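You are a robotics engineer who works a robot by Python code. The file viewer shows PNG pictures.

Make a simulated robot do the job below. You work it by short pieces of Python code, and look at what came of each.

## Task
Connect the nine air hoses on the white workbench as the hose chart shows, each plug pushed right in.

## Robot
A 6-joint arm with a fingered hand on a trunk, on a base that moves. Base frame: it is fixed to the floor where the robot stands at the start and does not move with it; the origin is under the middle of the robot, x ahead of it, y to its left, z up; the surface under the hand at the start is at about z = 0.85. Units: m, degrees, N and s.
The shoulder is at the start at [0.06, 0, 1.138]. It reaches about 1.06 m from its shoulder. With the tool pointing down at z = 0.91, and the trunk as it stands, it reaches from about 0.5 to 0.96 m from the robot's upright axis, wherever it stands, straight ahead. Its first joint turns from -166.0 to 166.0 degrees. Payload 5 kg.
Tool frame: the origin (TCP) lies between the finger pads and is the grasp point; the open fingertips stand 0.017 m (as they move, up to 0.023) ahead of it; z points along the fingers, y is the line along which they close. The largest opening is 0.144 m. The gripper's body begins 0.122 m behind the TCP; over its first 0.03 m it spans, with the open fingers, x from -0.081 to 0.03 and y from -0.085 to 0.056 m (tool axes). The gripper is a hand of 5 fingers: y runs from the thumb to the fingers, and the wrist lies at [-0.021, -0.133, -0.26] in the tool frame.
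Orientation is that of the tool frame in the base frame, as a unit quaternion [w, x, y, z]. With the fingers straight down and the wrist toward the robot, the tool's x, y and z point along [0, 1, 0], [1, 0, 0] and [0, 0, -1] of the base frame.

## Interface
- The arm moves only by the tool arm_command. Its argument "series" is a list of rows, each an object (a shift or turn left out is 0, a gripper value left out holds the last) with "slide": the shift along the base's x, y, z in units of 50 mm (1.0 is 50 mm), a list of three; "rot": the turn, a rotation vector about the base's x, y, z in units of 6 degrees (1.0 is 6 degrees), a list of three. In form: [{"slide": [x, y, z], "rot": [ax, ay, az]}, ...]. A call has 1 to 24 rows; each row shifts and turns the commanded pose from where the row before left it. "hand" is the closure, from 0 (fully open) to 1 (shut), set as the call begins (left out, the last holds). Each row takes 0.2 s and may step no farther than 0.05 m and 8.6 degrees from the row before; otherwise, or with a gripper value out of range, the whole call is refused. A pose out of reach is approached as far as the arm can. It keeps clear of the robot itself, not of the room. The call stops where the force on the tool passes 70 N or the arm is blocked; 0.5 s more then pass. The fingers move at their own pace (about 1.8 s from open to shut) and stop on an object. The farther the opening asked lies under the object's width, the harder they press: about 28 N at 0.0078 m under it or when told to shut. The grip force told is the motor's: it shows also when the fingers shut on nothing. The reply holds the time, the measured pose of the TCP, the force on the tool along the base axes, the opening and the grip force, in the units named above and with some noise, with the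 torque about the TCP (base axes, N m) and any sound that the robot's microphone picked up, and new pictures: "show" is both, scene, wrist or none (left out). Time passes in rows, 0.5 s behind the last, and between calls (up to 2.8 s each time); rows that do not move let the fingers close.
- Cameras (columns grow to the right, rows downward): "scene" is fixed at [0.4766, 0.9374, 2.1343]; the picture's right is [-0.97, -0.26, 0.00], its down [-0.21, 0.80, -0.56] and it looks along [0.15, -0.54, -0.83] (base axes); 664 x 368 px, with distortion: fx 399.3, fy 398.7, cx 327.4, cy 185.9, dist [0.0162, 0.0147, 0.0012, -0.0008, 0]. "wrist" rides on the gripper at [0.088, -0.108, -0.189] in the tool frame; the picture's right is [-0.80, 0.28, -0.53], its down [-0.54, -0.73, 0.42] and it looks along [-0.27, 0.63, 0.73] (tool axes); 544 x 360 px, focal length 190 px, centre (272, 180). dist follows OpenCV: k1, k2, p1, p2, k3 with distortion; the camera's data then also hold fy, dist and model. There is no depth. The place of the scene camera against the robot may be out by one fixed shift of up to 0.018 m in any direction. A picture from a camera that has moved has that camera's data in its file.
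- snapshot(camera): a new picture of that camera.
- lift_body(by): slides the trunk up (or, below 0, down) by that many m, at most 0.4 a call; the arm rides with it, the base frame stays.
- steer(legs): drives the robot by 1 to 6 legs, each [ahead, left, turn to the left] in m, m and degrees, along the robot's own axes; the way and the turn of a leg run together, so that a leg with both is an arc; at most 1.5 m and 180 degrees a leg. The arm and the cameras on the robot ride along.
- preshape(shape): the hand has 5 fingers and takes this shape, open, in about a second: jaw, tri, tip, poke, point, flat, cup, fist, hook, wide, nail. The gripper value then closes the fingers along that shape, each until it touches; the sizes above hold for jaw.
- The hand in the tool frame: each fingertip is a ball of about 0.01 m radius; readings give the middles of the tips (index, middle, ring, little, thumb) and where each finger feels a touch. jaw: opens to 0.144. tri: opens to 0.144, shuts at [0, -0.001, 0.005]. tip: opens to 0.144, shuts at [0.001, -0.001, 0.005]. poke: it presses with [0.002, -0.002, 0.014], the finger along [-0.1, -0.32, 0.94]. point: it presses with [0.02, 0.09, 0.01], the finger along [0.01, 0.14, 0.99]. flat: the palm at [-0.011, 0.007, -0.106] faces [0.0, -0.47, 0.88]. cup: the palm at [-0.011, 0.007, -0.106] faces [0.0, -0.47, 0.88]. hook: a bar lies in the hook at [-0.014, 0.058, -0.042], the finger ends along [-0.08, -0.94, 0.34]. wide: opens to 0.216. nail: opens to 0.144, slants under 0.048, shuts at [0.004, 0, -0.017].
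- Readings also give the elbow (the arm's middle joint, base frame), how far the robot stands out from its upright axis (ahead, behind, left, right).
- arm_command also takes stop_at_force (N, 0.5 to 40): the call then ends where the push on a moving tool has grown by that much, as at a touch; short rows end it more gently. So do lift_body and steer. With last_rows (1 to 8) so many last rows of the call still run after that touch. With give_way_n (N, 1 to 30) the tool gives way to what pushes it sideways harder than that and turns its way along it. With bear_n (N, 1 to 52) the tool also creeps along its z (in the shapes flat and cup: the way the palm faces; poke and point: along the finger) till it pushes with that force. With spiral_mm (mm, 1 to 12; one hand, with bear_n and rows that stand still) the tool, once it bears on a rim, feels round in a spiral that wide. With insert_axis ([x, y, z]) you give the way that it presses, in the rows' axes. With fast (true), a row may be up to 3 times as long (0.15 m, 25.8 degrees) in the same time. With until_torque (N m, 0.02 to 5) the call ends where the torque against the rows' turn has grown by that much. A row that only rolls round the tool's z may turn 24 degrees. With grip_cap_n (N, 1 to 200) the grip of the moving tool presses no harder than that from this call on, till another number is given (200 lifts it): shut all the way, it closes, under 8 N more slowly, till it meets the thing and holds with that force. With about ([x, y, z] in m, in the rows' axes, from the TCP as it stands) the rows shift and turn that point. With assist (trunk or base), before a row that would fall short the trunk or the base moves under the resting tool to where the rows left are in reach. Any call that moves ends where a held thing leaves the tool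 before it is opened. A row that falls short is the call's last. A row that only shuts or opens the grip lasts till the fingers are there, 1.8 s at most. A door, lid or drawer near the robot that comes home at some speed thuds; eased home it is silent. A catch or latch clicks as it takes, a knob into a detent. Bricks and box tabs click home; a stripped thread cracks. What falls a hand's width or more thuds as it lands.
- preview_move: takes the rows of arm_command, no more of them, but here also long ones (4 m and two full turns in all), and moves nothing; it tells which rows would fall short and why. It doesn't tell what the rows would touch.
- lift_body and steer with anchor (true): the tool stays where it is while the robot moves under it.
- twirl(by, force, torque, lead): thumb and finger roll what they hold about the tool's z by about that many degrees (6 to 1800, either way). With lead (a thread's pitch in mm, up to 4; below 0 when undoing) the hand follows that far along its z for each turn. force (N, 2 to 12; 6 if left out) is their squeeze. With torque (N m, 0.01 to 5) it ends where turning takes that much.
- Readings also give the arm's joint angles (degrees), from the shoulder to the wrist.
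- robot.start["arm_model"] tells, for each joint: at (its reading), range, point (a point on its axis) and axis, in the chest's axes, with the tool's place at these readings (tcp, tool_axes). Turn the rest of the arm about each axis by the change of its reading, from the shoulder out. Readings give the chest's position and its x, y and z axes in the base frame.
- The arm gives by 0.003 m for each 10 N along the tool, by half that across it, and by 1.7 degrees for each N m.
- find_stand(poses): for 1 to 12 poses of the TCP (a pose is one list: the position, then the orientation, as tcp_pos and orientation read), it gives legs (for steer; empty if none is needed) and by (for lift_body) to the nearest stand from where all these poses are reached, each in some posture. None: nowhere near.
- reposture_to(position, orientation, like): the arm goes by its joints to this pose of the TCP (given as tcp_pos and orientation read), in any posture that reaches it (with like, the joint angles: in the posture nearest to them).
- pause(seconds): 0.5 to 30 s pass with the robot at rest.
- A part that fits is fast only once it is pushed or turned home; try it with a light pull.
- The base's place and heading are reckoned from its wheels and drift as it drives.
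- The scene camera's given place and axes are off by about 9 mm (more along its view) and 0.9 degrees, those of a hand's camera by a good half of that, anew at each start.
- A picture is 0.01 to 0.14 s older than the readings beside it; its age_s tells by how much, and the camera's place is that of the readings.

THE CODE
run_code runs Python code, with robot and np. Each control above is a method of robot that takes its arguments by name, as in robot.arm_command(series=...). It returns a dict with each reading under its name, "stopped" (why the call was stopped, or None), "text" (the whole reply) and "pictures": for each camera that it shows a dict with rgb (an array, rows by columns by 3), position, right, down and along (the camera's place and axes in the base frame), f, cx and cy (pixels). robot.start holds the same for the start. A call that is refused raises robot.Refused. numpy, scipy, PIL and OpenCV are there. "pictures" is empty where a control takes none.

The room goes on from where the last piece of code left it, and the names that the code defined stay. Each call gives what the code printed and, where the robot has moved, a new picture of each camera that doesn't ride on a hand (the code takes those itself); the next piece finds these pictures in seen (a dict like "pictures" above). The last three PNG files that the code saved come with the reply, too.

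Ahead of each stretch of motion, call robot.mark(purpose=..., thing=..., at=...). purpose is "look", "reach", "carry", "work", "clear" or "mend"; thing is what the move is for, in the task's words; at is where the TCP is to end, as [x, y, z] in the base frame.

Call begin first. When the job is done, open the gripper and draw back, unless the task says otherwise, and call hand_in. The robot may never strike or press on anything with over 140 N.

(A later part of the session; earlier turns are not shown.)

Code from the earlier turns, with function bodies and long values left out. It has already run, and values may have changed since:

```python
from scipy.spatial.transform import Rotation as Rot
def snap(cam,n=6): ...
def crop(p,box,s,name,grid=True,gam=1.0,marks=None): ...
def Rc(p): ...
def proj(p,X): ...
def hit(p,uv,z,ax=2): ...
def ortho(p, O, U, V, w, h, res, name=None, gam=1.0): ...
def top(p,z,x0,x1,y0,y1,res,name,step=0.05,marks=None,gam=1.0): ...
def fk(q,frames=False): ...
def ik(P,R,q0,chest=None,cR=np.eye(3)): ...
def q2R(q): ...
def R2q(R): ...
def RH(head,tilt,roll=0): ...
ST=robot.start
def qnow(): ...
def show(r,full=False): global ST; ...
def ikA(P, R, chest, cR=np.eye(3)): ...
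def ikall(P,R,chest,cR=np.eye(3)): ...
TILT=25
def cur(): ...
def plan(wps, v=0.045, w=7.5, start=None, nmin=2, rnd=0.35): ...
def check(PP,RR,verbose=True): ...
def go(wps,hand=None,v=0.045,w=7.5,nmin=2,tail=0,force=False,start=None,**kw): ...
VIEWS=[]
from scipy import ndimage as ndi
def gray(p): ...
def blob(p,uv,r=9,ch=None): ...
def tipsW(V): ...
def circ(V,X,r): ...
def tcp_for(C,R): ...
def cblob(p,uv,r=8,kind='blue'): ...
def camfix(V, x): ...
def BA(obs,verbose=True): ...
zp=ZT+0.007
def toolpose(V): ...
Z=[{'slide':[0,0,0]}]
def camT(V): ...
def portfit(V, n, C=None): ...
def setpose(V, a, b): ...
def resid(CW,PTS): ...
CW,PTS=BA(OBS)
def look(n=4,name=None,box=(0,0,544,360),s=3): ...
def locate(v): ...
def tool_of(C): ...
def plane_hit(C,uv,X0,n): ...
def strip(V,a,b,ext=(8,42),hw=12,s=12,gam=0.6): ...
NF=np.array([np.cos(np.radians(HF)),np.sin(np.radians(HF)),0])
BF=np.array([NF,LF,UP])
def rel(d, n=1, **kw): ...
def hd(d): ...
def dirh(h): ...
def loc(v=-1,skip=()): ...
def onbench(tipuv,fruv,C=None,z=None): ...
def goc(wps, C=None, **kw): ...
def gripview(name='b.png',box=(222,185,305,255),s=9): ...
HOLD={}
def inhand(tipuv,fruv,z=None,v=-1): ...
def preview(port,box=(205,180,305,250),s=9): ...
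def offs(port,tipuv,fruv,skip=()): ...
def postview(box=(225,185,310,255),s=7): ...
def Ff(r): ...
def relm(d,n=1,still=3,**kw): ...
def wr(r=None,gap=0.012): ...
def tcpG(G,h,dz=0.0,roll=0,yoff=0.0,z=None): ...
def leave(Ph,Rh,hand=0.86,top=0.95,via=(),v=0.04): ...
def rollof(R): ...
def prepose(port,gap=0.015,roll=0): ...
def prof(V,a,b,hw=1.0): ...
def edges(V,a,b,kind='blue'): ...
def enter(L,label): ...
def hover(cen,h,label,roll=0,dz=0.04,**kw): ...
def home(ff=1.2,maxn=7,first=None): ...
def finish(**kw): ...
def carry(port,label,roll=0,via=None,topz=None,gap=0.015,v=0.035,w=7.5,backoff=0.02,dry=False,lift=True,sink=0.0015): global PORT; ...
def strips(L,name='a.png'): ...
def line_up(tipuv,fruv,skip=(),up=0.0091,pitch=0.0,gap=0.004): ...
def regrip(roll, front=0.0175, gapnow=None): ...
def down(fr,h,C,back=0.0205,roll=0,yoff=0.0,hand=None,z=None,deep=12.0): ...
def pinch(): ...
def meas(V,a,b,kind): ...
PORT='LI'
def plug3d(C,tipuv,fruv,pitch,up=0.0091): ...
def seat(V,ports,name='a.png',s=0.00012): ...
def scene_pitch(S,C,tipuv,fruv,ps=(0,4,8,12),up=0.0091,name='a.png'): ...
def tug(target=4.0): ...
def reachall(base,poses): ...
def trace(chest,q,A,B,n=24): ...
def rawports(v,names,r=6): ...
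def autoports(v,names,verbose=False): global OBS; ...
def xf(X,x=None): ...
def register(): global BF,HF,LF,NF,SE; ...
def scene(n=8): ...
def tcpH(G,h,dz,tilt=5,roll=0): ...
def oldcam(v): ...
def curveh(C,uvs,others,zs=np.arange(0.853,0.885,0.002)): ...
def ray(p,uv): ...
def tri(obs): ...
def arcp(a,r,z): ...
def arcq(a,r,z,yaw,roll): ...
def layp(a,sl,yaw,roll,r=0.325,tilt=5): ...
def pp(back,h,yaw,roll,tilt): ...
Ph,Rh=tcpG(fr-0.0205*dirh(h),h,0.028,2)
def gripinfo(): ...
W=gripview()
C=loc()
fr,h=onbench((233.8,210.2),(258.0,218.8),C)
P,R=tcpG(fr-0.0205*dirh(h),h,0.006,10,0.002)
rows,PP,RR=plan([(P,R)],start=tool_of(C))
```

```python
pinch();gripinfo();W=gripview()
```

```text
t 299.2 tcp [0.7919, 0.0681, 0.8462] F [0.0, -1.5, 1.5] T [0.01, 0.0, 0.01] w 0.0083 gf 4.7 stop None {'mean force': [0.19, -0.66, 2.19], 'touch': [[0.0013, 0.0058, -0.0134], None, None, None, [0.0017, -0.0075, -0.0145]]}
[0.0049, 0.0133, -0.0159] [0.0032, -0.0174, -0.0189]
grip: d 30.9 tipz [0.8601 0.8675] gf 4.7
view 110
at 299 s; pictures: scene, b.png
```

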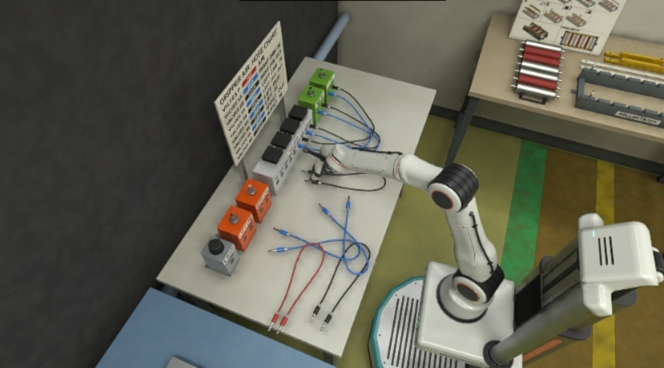

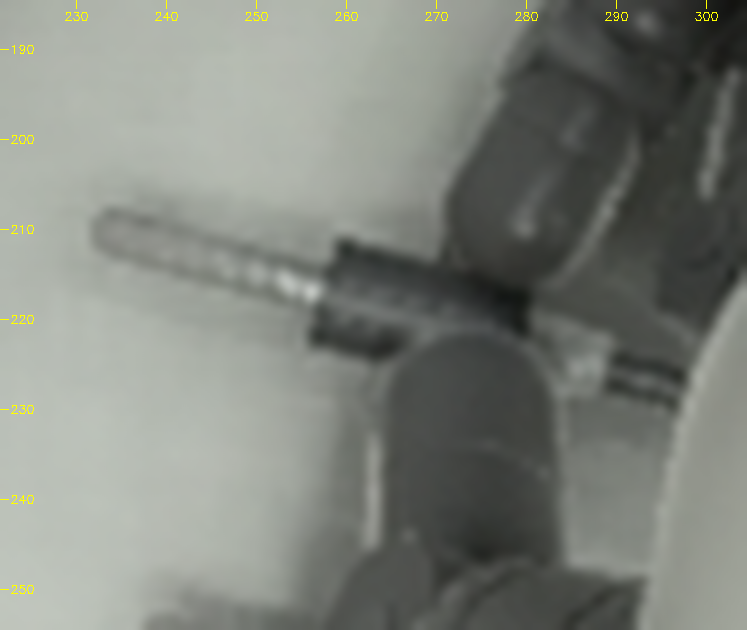

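```python
inhand((231.8,209.6),(257.6,217.1))
W=carry('2B','black plug to VALVES 2B',roll=-24,v=0.025,w=6,sink=0.0,backoff=0.016);gripinfo()
S=scene(24);top(S,zp,0.42,0.95,-0.15,0.35,0.0008,'a.png')
```

```text
loc [ 0.3   0.83 -1.03  0.04  0.02  0.03] n 5 rms 0.63
tipT [ 0.0474 -0.0064  0.0092] frT [ 0.0202 -0.0046 -0.0036] len 30.1 head 6.5
ik ok True rows 9 end [  14.   29.   98. -102.   64.  129.] maxstep 15.2
t 301.5 tcp [0.8118, 0.0314, 0.9013] F [-0.1, 0.6, 0.4] T [-0.01, -0.01, 0.0] w 0.0054 gf 12.6 stop None {'touch': [[0.0013, 0.0057, -0.008], None, None, None, [0.0019, -0.0079, -0.0078]]}
[0.0039, 0.0134, -0.015] [0.0038, -0.0164, -0.0173]
view 111
grip: d 29.9 tipz [0.9205 0.9104] gf 12.6
at 301 s; pictures: scene, b.png, a.png
```

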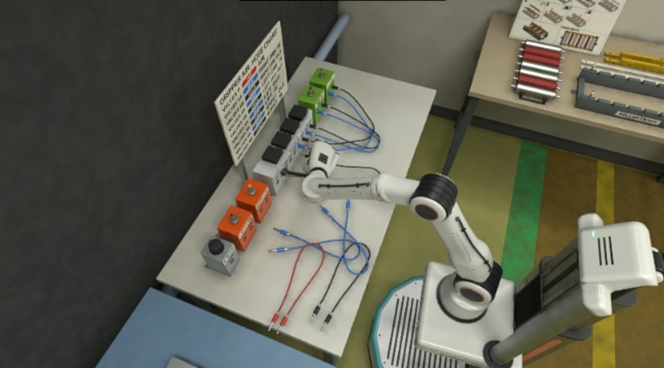

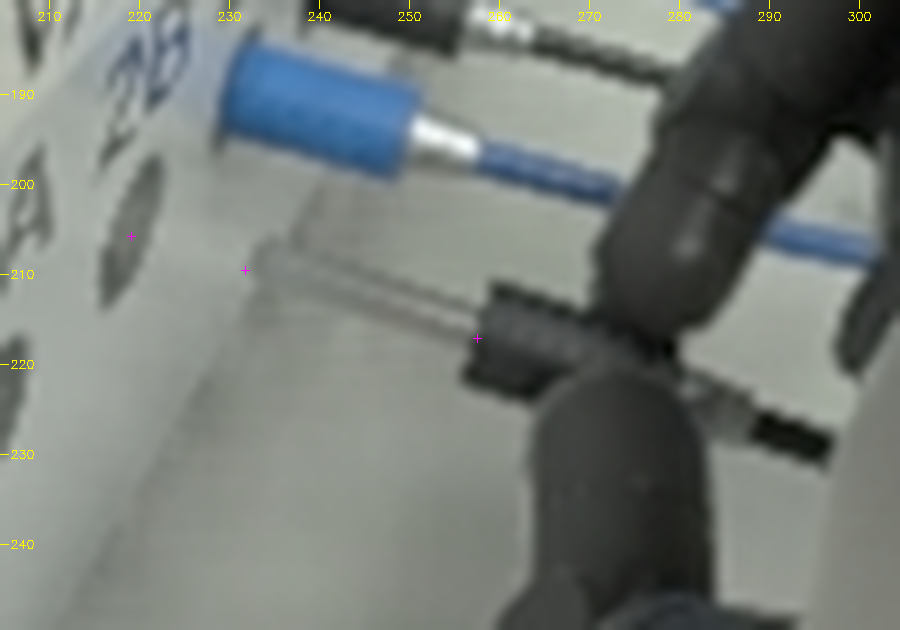

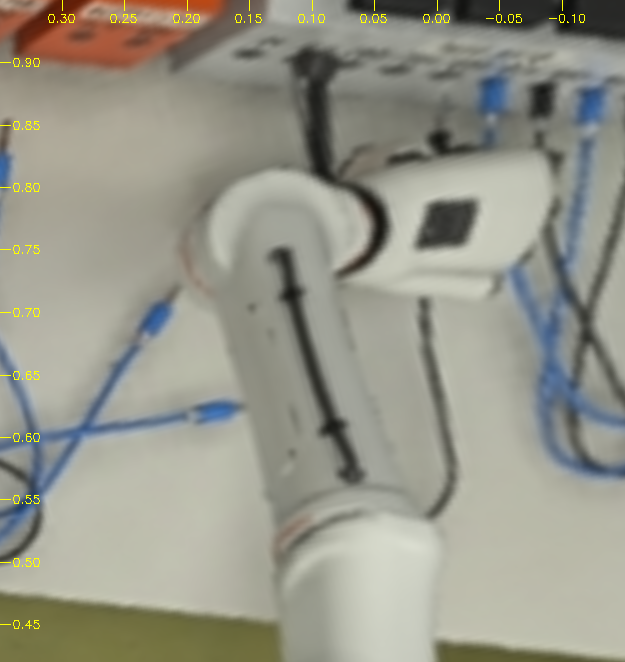

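```python
def zoom(W,box=(222,195,282,232),s=16,name='b.png',marks=None):
    x0,y0,x1,y1=box;a=W['rgb'].copy();sub=a[y0:y1,x0:x1]
    lo,hi=np.percentile(sub,25),np.percentile(sub,99.5)
    g=np.clip((a-lo*0.3)/(hi-lo*0.3),0,1)*255
    crop(g,box,s,name,gam=1.0,marks=marks)
W=look(16);zoom(W)
```

```text
view 112
at 301 s; pictures: b.png
```

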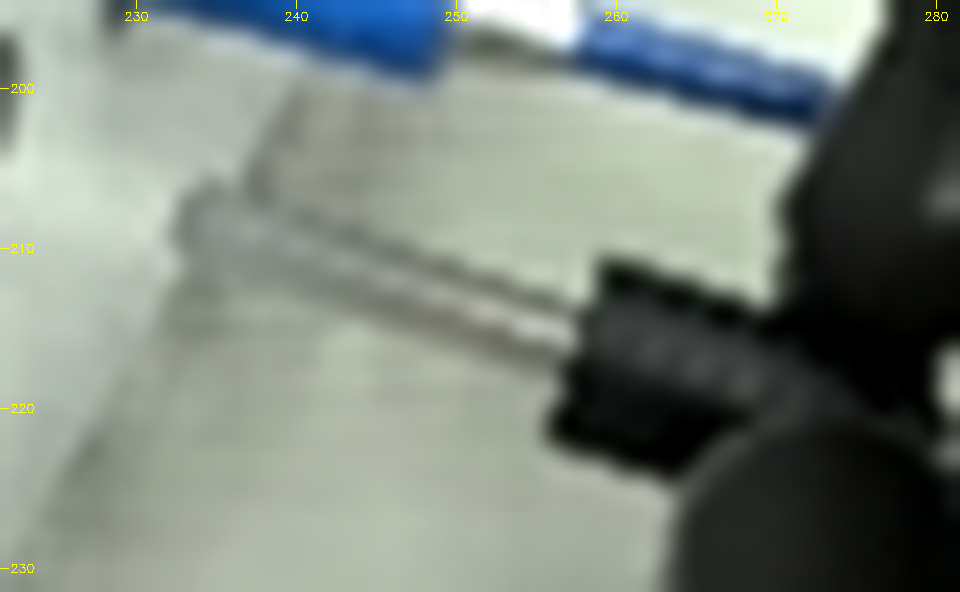

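```python
L=line_up((232.4,208.0),(257.3,216.1),pitch=0,up=0.009)
r=enter(L,'black plug into VALVES 2B');W=postview(s=6)
```

```text
loc [ 0.19  0.52 -0.72  0.03  0.01  0.02] n 4 rms 0.56
pitch 0 tip-port [-14.8  -2.8  -0.9] turn [-0.   1.3  1.4] len 30.0 frT [ 0.0199 -0.0021 -0.0007]
ik ok True rows 2 end [  14.   29.   96. -101.   63.  126.] maxstep 1.5
t 302.5 tcp [0.8239, 0.0327, 0.9058] F [-0.1, -0.1, -0.3] T [-0.01, -0.03, 0.02] w 0.0052 gf 12.4 stop None {'touch': [[0.0007, 0.0061, -0.0082], None, None, None, [0.0024, -0.0075, -0.0098]]}
t 303.7 tcp [0.8374, 0.0306, 0.9026] F [-1.7, -0.3, -0.1] T [0.02, -0.01, -0.03] w 0.0054 gf 13.1 stop None {'touch': [[0.0007, 0.0062, -0.0077], None, None, None, [0.0019, -0.0072, -0.0087]]}
F [-1.7 -0.5 -0.1] M at hole [ 0.02  0.   -0.02] r [44.7  6.   7.8]
view 113
at 304 s; pictures: scene, b.png
```

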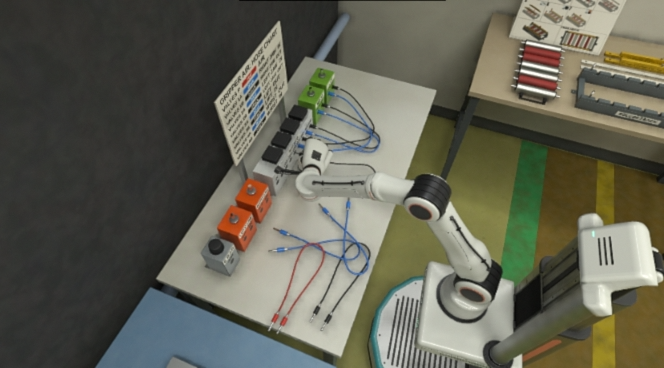

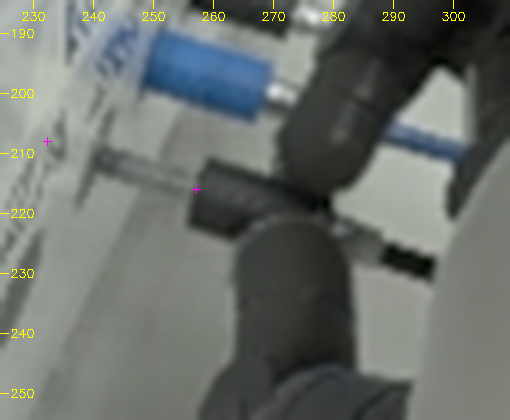

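```python
print(finish());gripinfo()
```

```text
F [-1.7 -0.5 -0.1] M at hole [ 0.02  0.   -0.02] r [44.7  6.   7.8]
t 304.8 tcp [0.8424, 0.0304, 0.9045] F [0.8, -0.9, 0.5] T [0.03, 0.14, -0.14] w 0.0035 gf 28.5 stop None {'touch': [[0.006, 0.0061, -0.0062], None, None, None, [-0.0002, -0.0085, -0.0075]]}
   step 5.0 0.2 0.0 adv 5.0
F [ 0.9 -0.8  0.5] M at hole [ 0.01  0.16 -0.1 ] r [39.7  5.7  5.9]
t 306.1 tcp [0.847, 0.0305, 0.9042] F [-10.8, 0.2, -2.7] T [0.02, -0.02, 0.11] w 0.0034 gf 28.2 stop None {'touch': [[-0.0009, 0.0068, -0.0071], None, None, None, [0.0011, -0.0086, -0.0062]]}
   step 9.0 2.6 2.0 adv 4.6
F [-10.8  -1.   -2.7] M at hole [ 0.03 -0.05  0.09] r [35.2  5.1  6.2]
t 307.1 tcp [0.8551, 0.0296, 0.9033] F [-10.5, -1.6, -1.1] T [-0.02, -0.06, 0.06] w 0.0043 gf 28.1 stop None {'touch': [[0.0015, 0.0063, -0.008], None, None, None, [-0.0003, -0.0078, -0.0088]]}
   step 6.2 -1.2 -0.6 adv 8.1
F [-10.3  -2.7  -1.1] M at hole [-0.03 -0.02  0.08] r [27.   5.1  7.1]
t 308.0 tcp [0.8616, 0.029, 0.903] F [-10.3, 1.0, -1.4] T [-0.02, -0.04, 0.06] w 0.004 gf 28.5 stop None {'touch': [[0.0004, 0.006, -0.0079], None, None, None, [0.0012, -0.008, -0.0092]], 'heard': 'snap'}
   step 6.5 -1.1 -0.2 adv 6.5
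F [-10.3  -0.1  -1.4] M at hole [-0.01  0.01  0.01] r [20.5  5.   7.4]
t 308.8 tcp [0.8588, 0.0287, 0.9046] F [4.1, -1.0, -4.2] T [0.01, 0.09, 0.04] w 0.0033 gf 28.1 stop None {'touch': [[0.0014, 0.0047, -0.0072], None, None, None, [0.0037, -0.0084, -0.0089]]}
pull [ 4.2 -0.6 -4.2]
view 114
True
grip: d 28.7 tipz [0.924  0.9125] gf 28.1
at 309 s; pictures: scene, b.png
```

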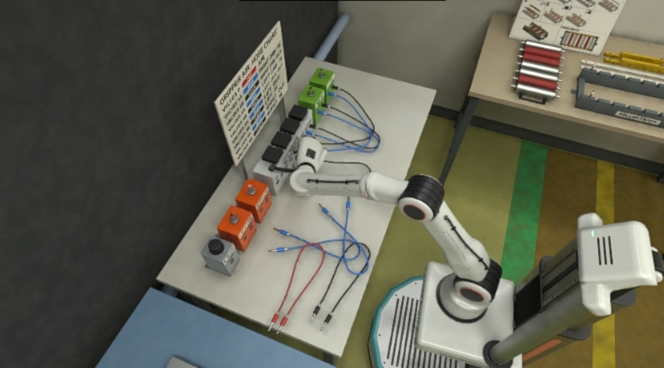

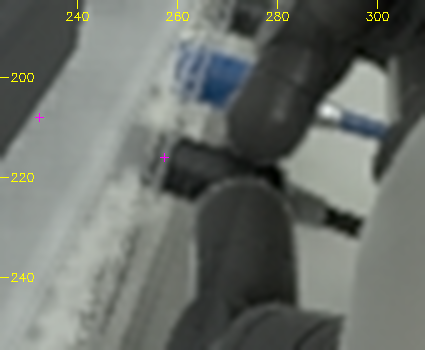

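```python
W=VIEWS[-1];crop(W,(0,0,544,360),2,'b.png',gam=0.7)
S=scene(16);top(S,zp,0.42,0.95,-0.1,0.70,0.0007,'a.png')
```

```text
at 309 s; pictures: b.png, a.png
```

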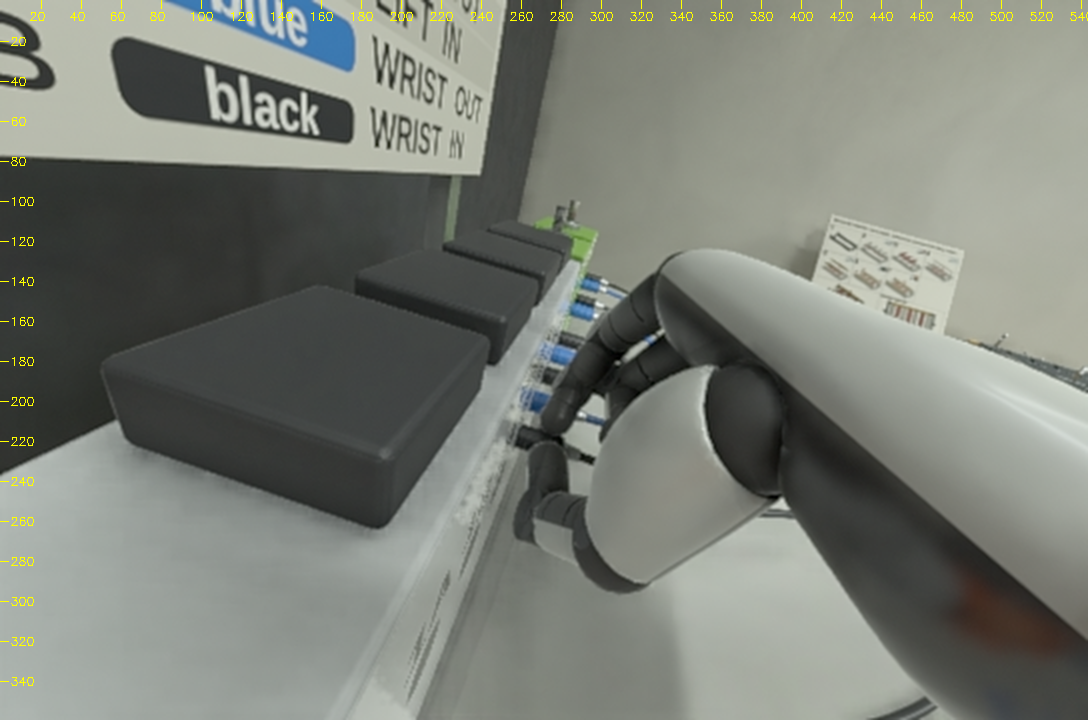

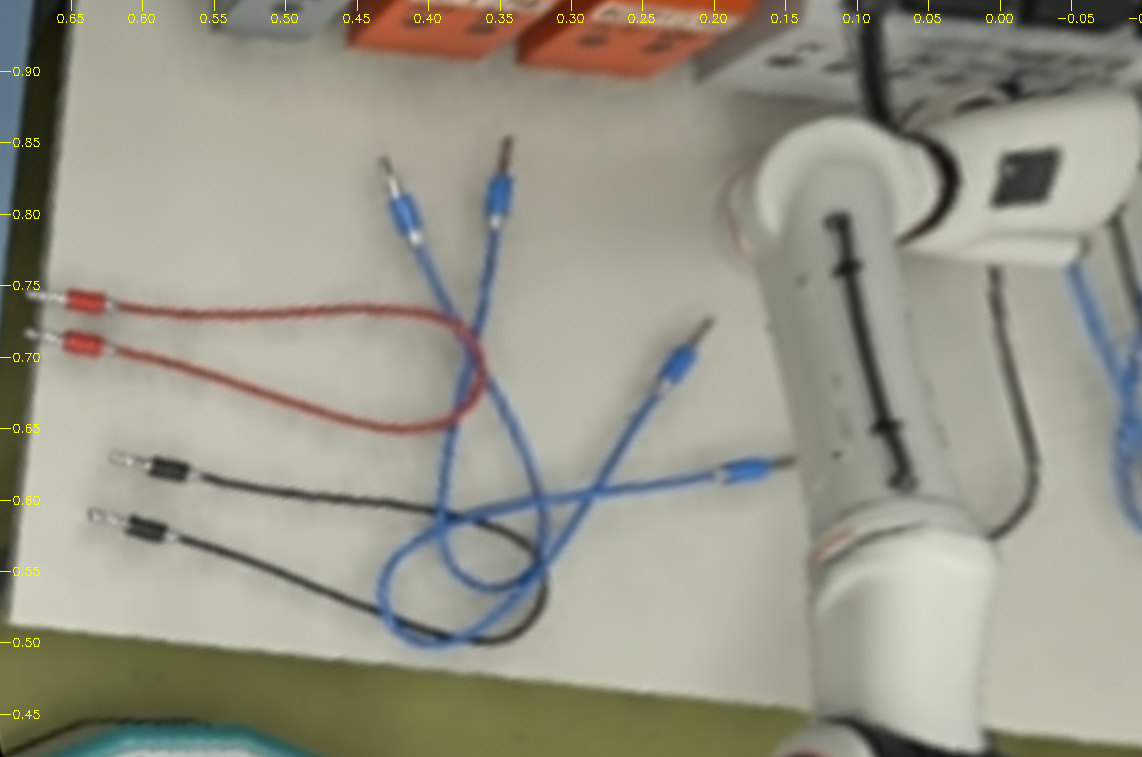

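```python
robot.mark(purpose='clear',thing='black plug in VALVES 2B',at=[0.765,0.13,0.955])
leave(np.array([0.765,0.13,0.955]),RH(-14,TILT,-4),hand=0.88,via=[(np.array([0.81,0.065,0.95]),RH(-8,24,-16))])
W=look(8);crop(W,(0,0,544,360),2,'b.png',gam=0.7)
S=scene(16);top(S,zp,0.42,0.95,-0.1,0.70,0.0007,'a.png')
```

```text
ik ok True rows 6 end [ 10.  14. 101. -72.  66. 111.] maxstep 8.4
t 312.4 tcp [0.7645, 0.1304, 0.9558] F [0.4, -0.5, -0.2] T [-0.03, 0.01, -0.01] w 0.0181 gf 0.0 stop None {}
view 115
at 312 s; pictures: scene, b.png, a.png
```

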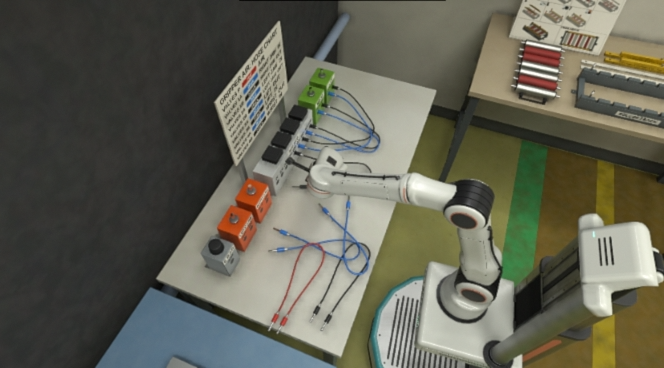

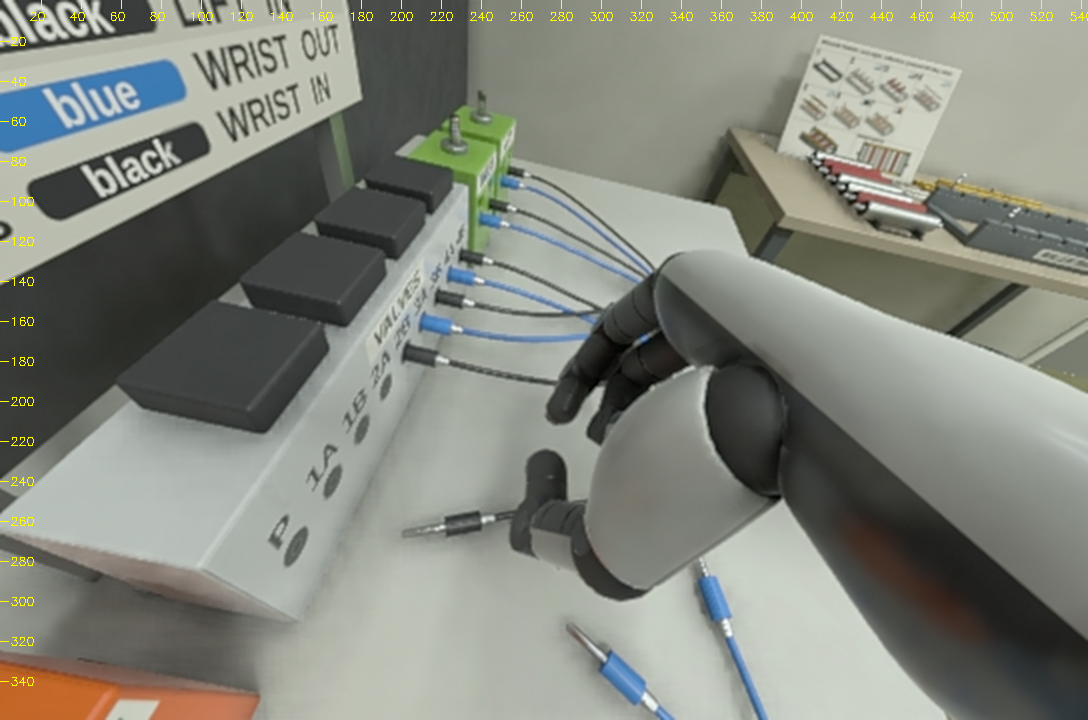

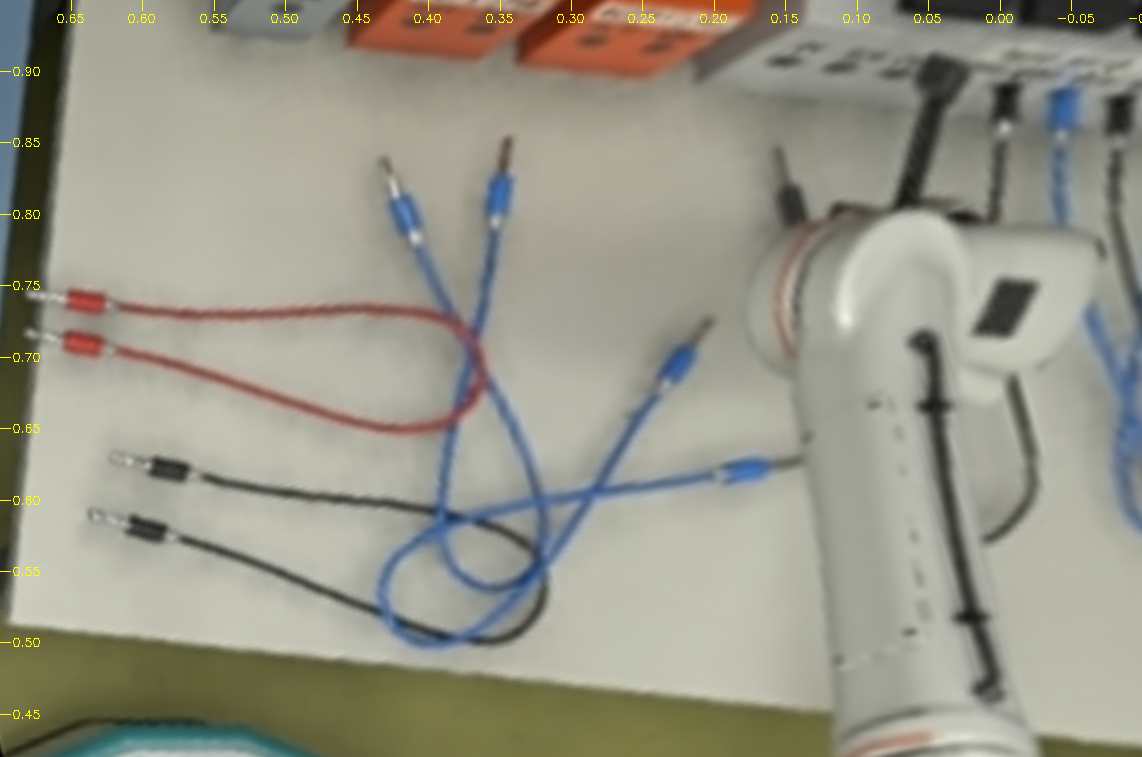

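```python
def hover2(cen,h,label,roll=0,dz=0.035,via=(),hand=0.835,v=0.04):
    Ph,Rh=tcpG(np.array([cen[0],cen[1],0])-0.006*dirh(h),h,dz,roll)
    robot.mark(purpose='reach',thing=label,at=[float(x) for x in Ph-[0,0,dz]])
    go(list(via)+[(Ph,Rh)],hand=hand,v=v)
    W=look();crop(W,(195,180,325,280),7,'b.png',gam=0.7);return W
C=loc();fr,h=onbench((283.5,312),(302,327.5),C)
W=hover2(fr[:2]-0.013*dirh(h)[:2],h,'blue plug for VALVES 2A')
```

```text
loc [-0.02  0.41 -0.39  0.03  0.01  0.01] n 4 rms 0.35
tip [0.7285 0.2024 0.859 ] front [0.7046 0.2172 0.859 ] len 28.1 heading -31.8
ik ok True rows 5 end [ -1.  13. 112. -71.  80. 133.] maxstep 5.6
t 314.7 tcp [0.692, 0.2231, 0.8817] F [0.6, 0.1, -0.8] T [-0.01, 0.01, 0.01] w 0.0229 gf 0.1 stop None {}
view 116
at 315 s; pictures: scene, b.png
```

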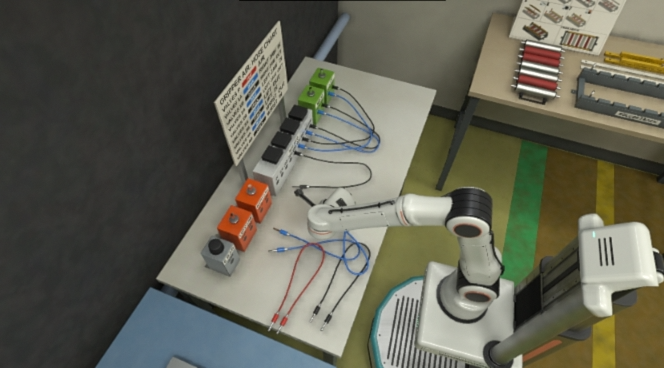

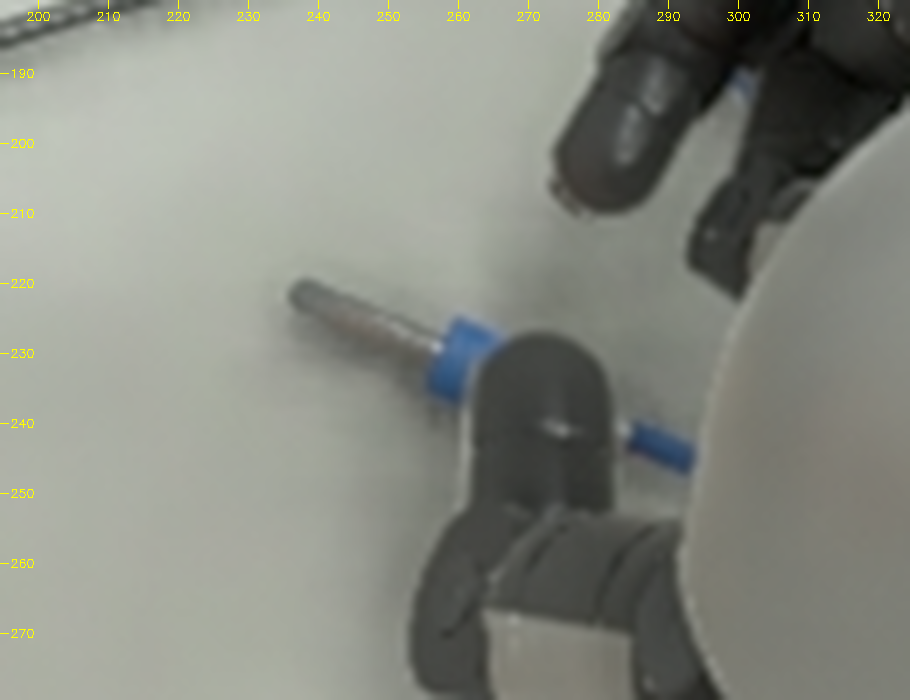

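```python
def grab(tipuv,fruv,roll=0,yoff=0.0,hand=None,zt=0.8652,C=None,z=None):
    C=C or loc(); fr,h=onbench(tipuv,fruv,C,z)
    r=down(fr,h,C,roll=roll,yoff=yoff,hand=hand,deep=11.3,z=z)
    R=q2R(ST['orientation']);P=np.array(ST['tcp_pos']);ft=np.array(ST['fingertips'])[[0,4]];zz=(P+ft@R.T)[:,2];print('tips z',zz)
    if zz.mean()>zt+0.0012:
        if r['stopped']: print('stopped high');return None
        rel([0,0,-(zz.mean()-zt)*1000],1,stop_at_force=3)
    pinch();gripinfo();return gripview()
W=grab((236.0,220.9),(257.4,230.1))
```

```text
loc [ 0.41  0.06  0.42 -0.02 -0.04  0.02] n 4 rms 0.36
tip [0.7294 0.2021 0.859 ] front [0.7052 0.2193 0.859 ] len 29.7 heading -35.5
ik ok True rows 2 end [ -2.  17. 110. -70.  82. 137.] maxstep 2.1
t 315.6 tcp [0.6907, 0.2266, 0.8606] F [-0.3, -0.6, 0.0] T [0.0, 0.0, -0.01] w 0.0229 gf 0.1 stop None {}
err [0.0636 0.4637 0.144 ]
t 316.5 tcp [0.6905, 0.2271, 0.8488] F [-0.5, 0.7, -0.5] T [0.0, 0.01, -0.07] w 0.0229 gf 0.0 stop None {}
tips z [0.8645 0.8675]
t 318.4 tcp [0.6906, 0.2271, 0.8493] F [0.6, 0.8, -1.2] T [0.01, -0.02, -0.03] w 0.0054 gf 12.6 stop None {'mean force': [-0.08, 0.24, 0.03], 'touch': [[0.001, 0.0046, -0.0079], None, None, None, [0.0016, -0.0087, -0.0081]]}
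[0.0052, 0.0123, -0.0155] [0.0033, -0.0179, -0.0169]
grip: d 30.3 tipz [0.8655 0.866 ] gf 12.6
view 117
at 318 s; pictures: scene, b.png
```

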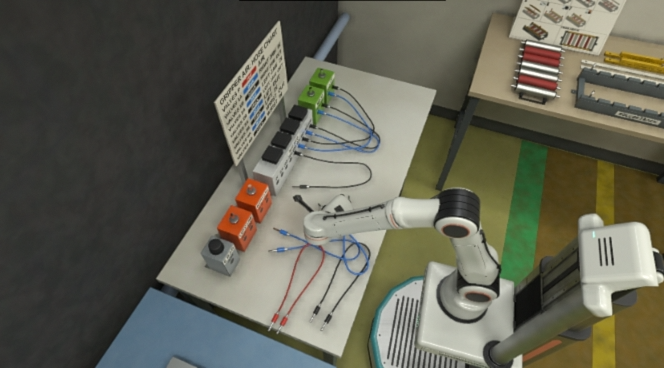

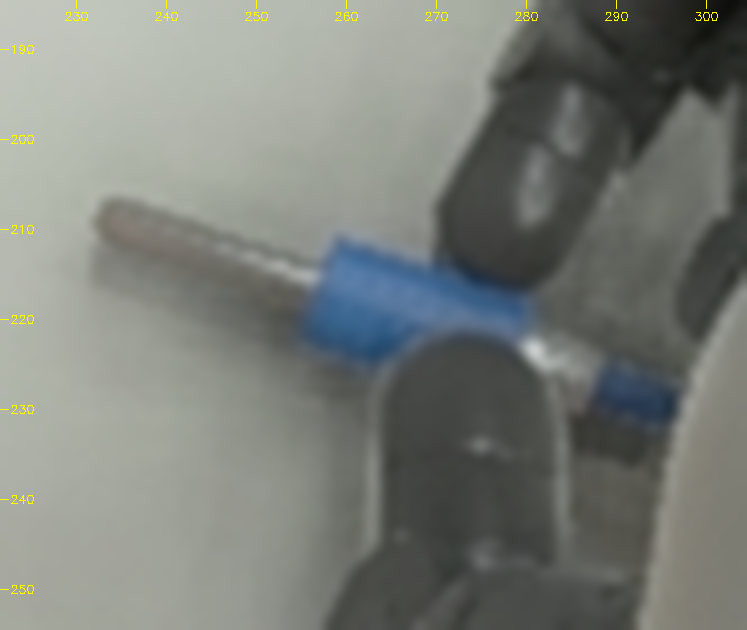

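```python
inhand((232.3,208.5),(256.9,216.6))
W=carry('2A','blue plug to VALVES 2A',roll=-24,via=[([0.745,0.15,0.90],0.45)],v=0.03,w=6,sink=0.001,backoff=0.018);gripinfo()
W=look(12);zoom(W)
S=scene(16);top(S,zp,0.42,0.95,-0.1,0.70,0.0007,'a.png')
```

```text
loc [ 0.43 -0.4   0.13 -0.04 -0.03 -0.04] n 3 rms 0.48
tipT [ 0.047  -0.0039  0.0113] frT [ 0.0202 -0.0032 -0.0011] len 29.5 head -34.0
ik ok True rows 10 end [  10.   28.  100. -101.   67.  127.] maxstep 5.4
t 320.9 tcp [0.8155, 0.0693, 0.9032] F [0.3, 0.1, -0.3] T [-0.01, 0.01, -0.03] w 0.0048 gf 12.7 stop None {'touch': [[0.0004, 0.0056, -0.0075], None, None, None, [-0.0016, -0.0089, -0.006]]}
[0.0066, 0.0119, -0.0148] [0.0025, -0.0162, -0.017]
view 118
grip: d 28.5 tipz [0.9228 0.9116] gf 12.7
view 119
at 321 s; pictures: scene, b.png, a.png
```

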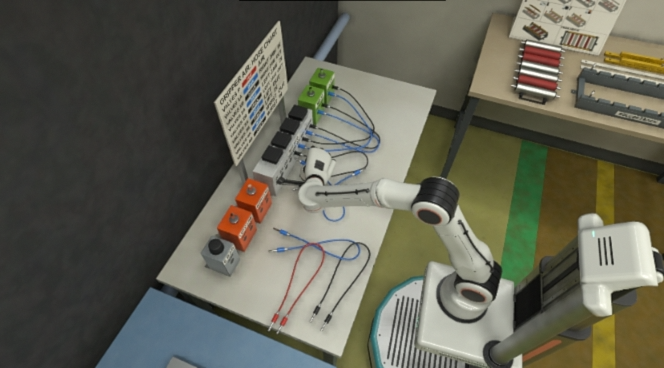

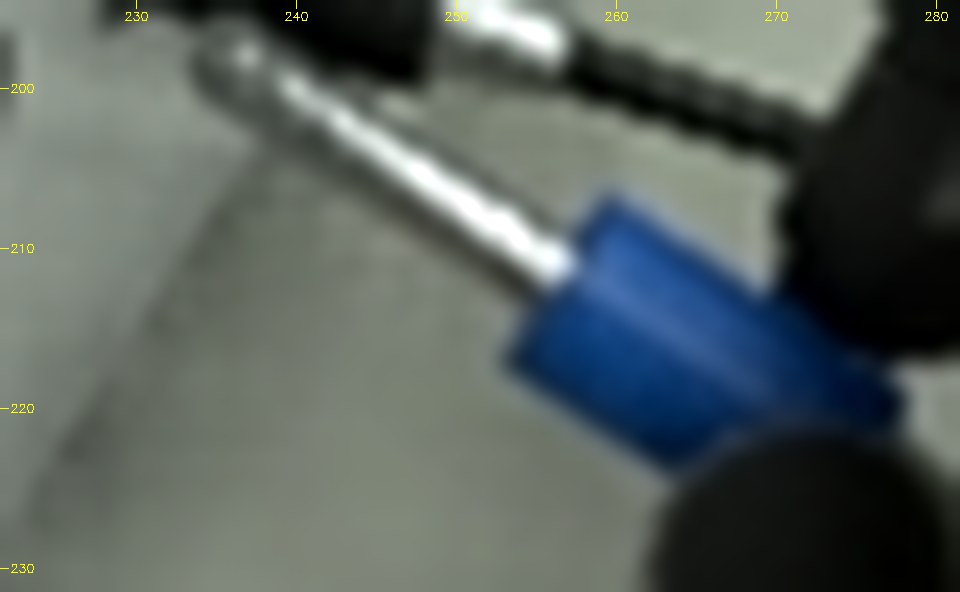

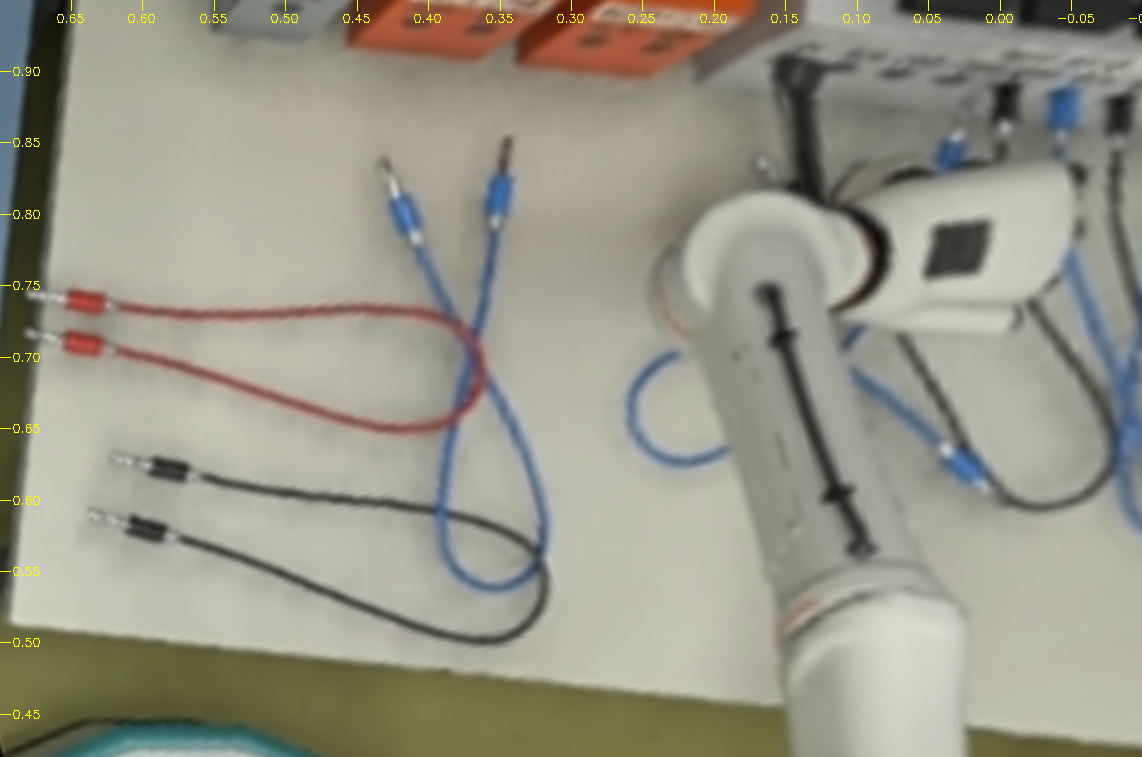

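```python
C=loc();S=scene(32)
tu,fu=(234.0,196.8),(256.4,211.7)
for p in (0,5,10,15,20,25):
    tip,fr=plug3d(C,tu,fu,p,0.0085);u=(tip-fr);print(p,'len %.1f'%(np.linalg.norm(u)*1000),'dir face',np.round(BF@u/np.linalg.norm(u),3),'tip-port',np.round(BF@(tip-PTS['2A'])*1000,1),np.round(proj(S,[tip,fr]),1).tolist())
print(meas(W,tu,fu,'blue'))
scene_pitch(S,C,tu,fu,ps=(0,5,10,15,20,25),up=0.0085)
crop(W,(215,180,320,260),9,'b.png',gam=0.7)
```

```text
loc [ 1.27  0.6  -0.99  0.01 -0.05  0.04] n 4 rms 0.91
0 len 32.9 dir face [ 0.957 -0.267  0.116] tip-port [-12.  -15.2   6.2] [[294.3, 156.1], [300.9, 160.7]]
5 len 31.6 dir face [ 0.965 -0.195  0.177] tip-port [-13.2 -10.8   9.3] [[294.1, 156.5], [300.8, 160.9]]
10 len 30.6 dir face [ 0.964 -0.12   0.238] tip-port [-14.3  -6.5  12.3] [[293.8, 156.9], [300.6, 161.0]]
15 len 30.0 dir face [ 0.954 -0.042  0.297] tip-port [-15.4  -2.3  15.3] [[293.6, 157.3], [300.4, 161.1]]
20 len 29.6 dir face [0.935 0.037 0.354] tip-port [-16.5   1.9  18.3] [[293.3, 157.7], [300.3, 161.3]]
25 len 29.5 dir face [0.905 0.117 0.408] tip-port [-17.7   6.1  21.4] [[293.0, 158.1], [300.1, 161.4]]
(np.float64(0.39999999999997726), np.float64(27.099999999999884), np.float64(59.09999999999977), np.float64(1.1516008119584598))
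0 [-0.98  0.72 -2.6   1.4  -0.47 -1.22  0.22]
5 [ 0.9   0.82  0.07  1.04  1.01 -0.68  0.24]
10 [0.42 0.37 0.15 0.82 1.54 0.63 0.29]
15 [-0.07 -0.04  0.42  0.63  1.29  1.6   0.34]
20 [-0.49 -0.43  0.41  0.34  1.    1.43  0.43]
25 [-0.89 -0.8   0.12  0.03  0.68  1.24  0.57]
at 321 s; pictures: a.png, b.png
```

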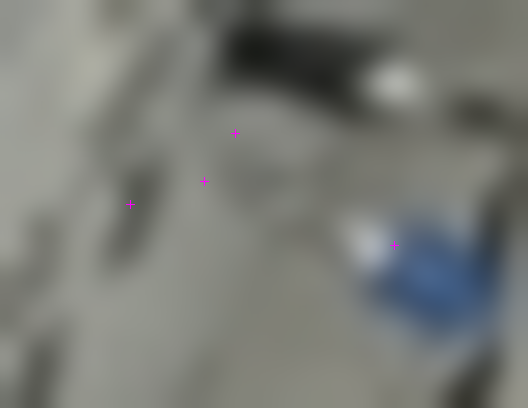

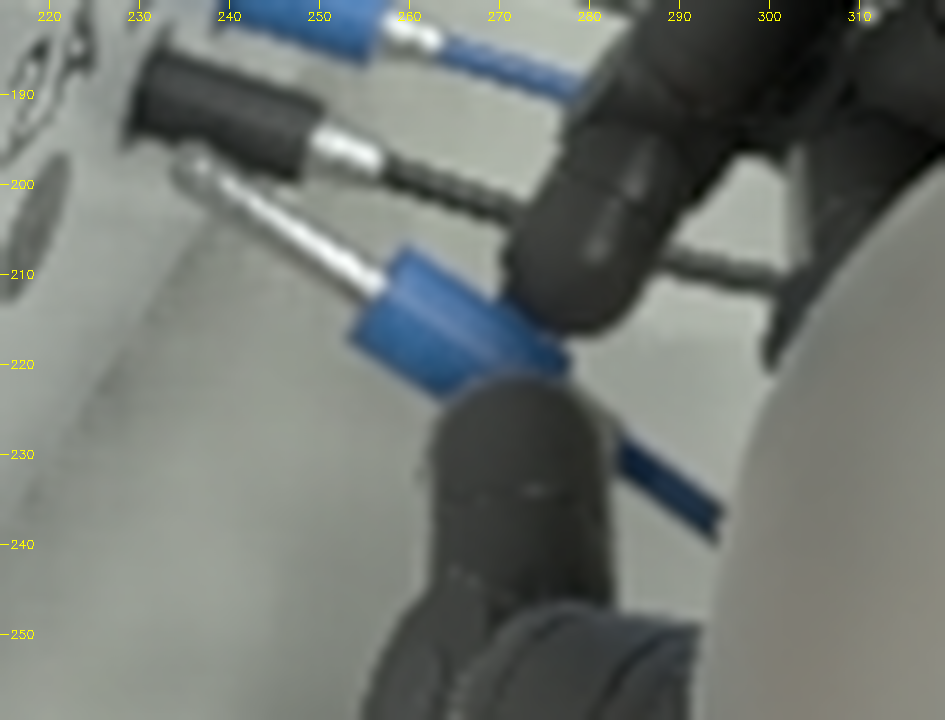

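```python
def rimfit(V,C,tu,fu,kind,cands):
    A=np.array(tu,float);B=np.array(fu,float);u=(B-A)/np.linalg.norm(B-A);w=np.array([-u[1],u[0]])
    im=V['rgb'].astype(float);col={'blue':im[...,2]-im[...,0],'red':im[...,0]-im[...,1],'black':-im.mean(2)}[kind]
    offs=np.arange(-4.5,4.6,1.0);t=np.linspace(-4,5,91);e=[]
    for o in offs:
        X=B+o*w+t[:,None]*u;v=ndi.map_coordinates(col,[X[:,1],X[:,0]],order=3);lo,hi=v[:10].mean(),v[-15:].mean()
        e.append(t[0]+((hi-v)/(hi-lo))[:-10].sum()*0.1)
    e=np.array(e);print('edge',np.round(e,2),'fit',np.round(np.polyfit(offs,e,2),4))
    for nm,(tip,fr) in cands:
        ax=(tip-fr)/np.linalg.norm(tip-fr);a=C['position']-fr;a-=ax*(a@ax);a/=np.linalg.norm(a);b=np.cross(ax,a)
        th=np.radians(np.linspace(-88,88,89));q=proj(C,fr+0.007*(np.cos(th)[:,None]*a+np.sin(th)[:,None]*b))-B
        o,l=q@w,q@u;k=np.argsort(o);print(nm,np.round(np.polyfit(offs,np.interp(offs,o[k],l[k]),2),4))
C117=HOLD['C'];t0,f0=(232.3,208.5),(256.9,216.6)
rimfit(VIEWS[117],C117,t0,f0,'blue',[('bench',(hit(C117,t0,zp),hit(C117,f0,zp)))])
W=look(32);C=loc()
rimfit(W,C,tu,fu,'blue',[(p,plug3d(C,tu,fu,p,0.0085)) for p in (5,10,15,20,25,30)])
```

```text
edge [-0.03 -0.11 -0.15 -0.09 -0.07 -0.1  -0.13 -0.18 -0.21 -0.17] fit [-0.0005 -0.0138 -0.1192]
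bench [ 0.0062 -0.0036 -0.4397]
view 120
loc [ 1.26  0.6  -0.98  0.01 -0.05  0.04] n 4 rms 0.91
edge [-0.08  0.04  0.25  0.56  0.8   0.81  0.67  0.54  0.48  0.49] fit [-0.0282  0.0601  0.6889]
5 [ 0.0115  0.0033 -0.7848]
10 [ 0.0025  0.0041 -0.1735]
15 [-0.0065  0.0048  0.4633]
20 [-0.0152  0.0056  1.1177]
25 [-0.0236  0.0064  1.7808]
30 [-0.0315  0.0071  2.4436]
at 321 s; pictures: none, as the robot has not moved
```

```python
def aim(tipuv,fruv,pitch,up=0.0085,frac=0.5,gap=0.004,C=None):
    C=C or loc();P,R=tool_of(C)
    tip,fr=plug3d(C,tipuv,fruv,pitch,up);u=(tip-fr)/np.linalg.norm(tip-fr);tip=fr+0.030*u
    ax=np.cross(u,NF);dR=Rot.from_rotvec(frac*ax/np.linalg.norm(ax)*np.arcsin(np.linalg.norm(ax)));u2=dR.apply(u)
    print('tip-port',np.round(BF@(tip-PTS[PORT])*1000,1),'dir',np.round(BF@u,3),'->',np.round(BF@u2,3))
    HOLD['uv']=np.array([tipuv,fruv]);HOLD['tip2']=R.T@(tip-P);HOLD['u2']=u2
    return PTS[PORT]-gap*u2-dR.apply(tip-P),dR.as_matrix()@R,C
L=aim(tu,fu,13.5,frac=0.5,gap=0.005,C=C)
robot.mark(purpose='work',thing='blue plug into VALVES 2A',at=[float(x) for x in L[0]+0.035*NF])
goc([(L[0],L[1])],C,v=0.02,w=5)
W=look(16);zoom(W,marks=np.r_[HOLD['uv'],proj(camfix(W,CW),PTS[PORT])])
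```

```text
tip-port [-15.2  -3.6  14.4] dir [ 0.958 -0.066  0.279] -> [ 0.989 -0.033  0.141]
ik ok True rows 3 end [ 10.  30.  95. -96.  67. 114.] maxstep 7.1
t 322.3 tcp [0.8236, 0.0715, 0.8974] F [0.0, -0.3, -0.4] T [0.02, -0.02, 0.0] w 0.0052 gf 12.8 stop None {'touch': [[0.0037, 0.0058, -0.0074], None, None, None, [-0.0003, -0.0098, -0.0077]]}
view 121
at 323 s; pictures: scene, b.png
```

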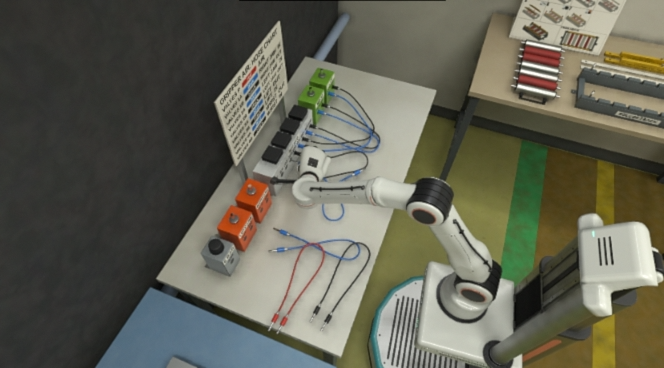

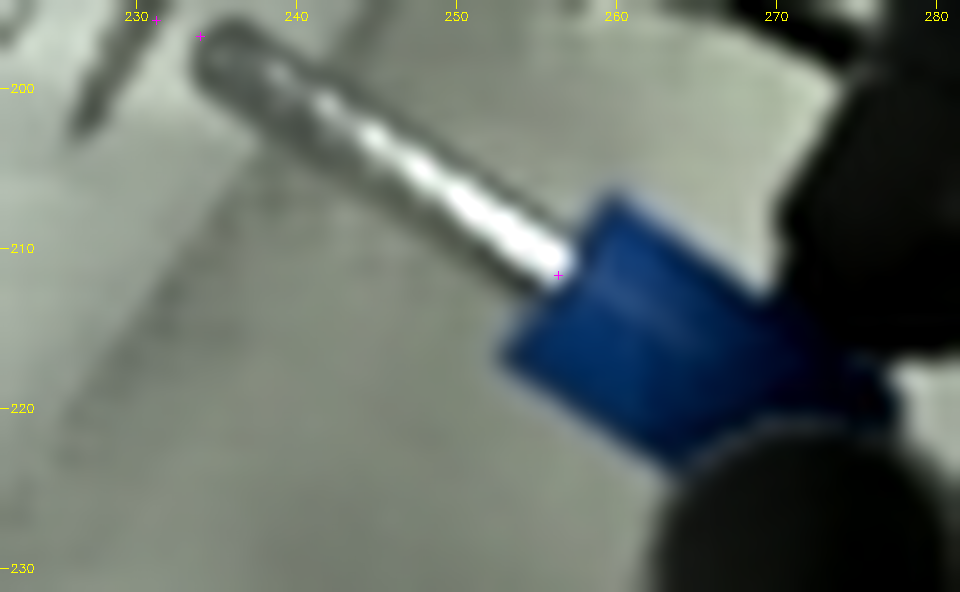

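```python
d=BF@HOLD['u2']*12.5
r=rel(d,4,stop_at_force=3);wr()
W=look(12);zoom(W,box=(222,185,282,232),marks=np.r_[HOLD['uv'],proj(camfix(W,CW),PTS[PORT])])
```

```text
t 324.4 tcp [0.8288, 0.071, 0.8964] F [-1.5, 0.2, -0.6] T [-0.03, 0.01, -0.01] w 0.0052 gf 16.3 stop stopped in row 4: the force on the tool changed by as much as was asked; the commanded pose now lies on the row's line, as far along as the tool got {'touch': [[0.0001, 0.0067, -0.0073], None, None, None, [0.0003, -0.0088, -0.0075]]}
F [-1.5  0.  -0.6] M at hole [-0.03 -0.01 -0.02] r [57.6  4.7 14. ]
view 122
at 324 s; pictures: scene, b.png
```

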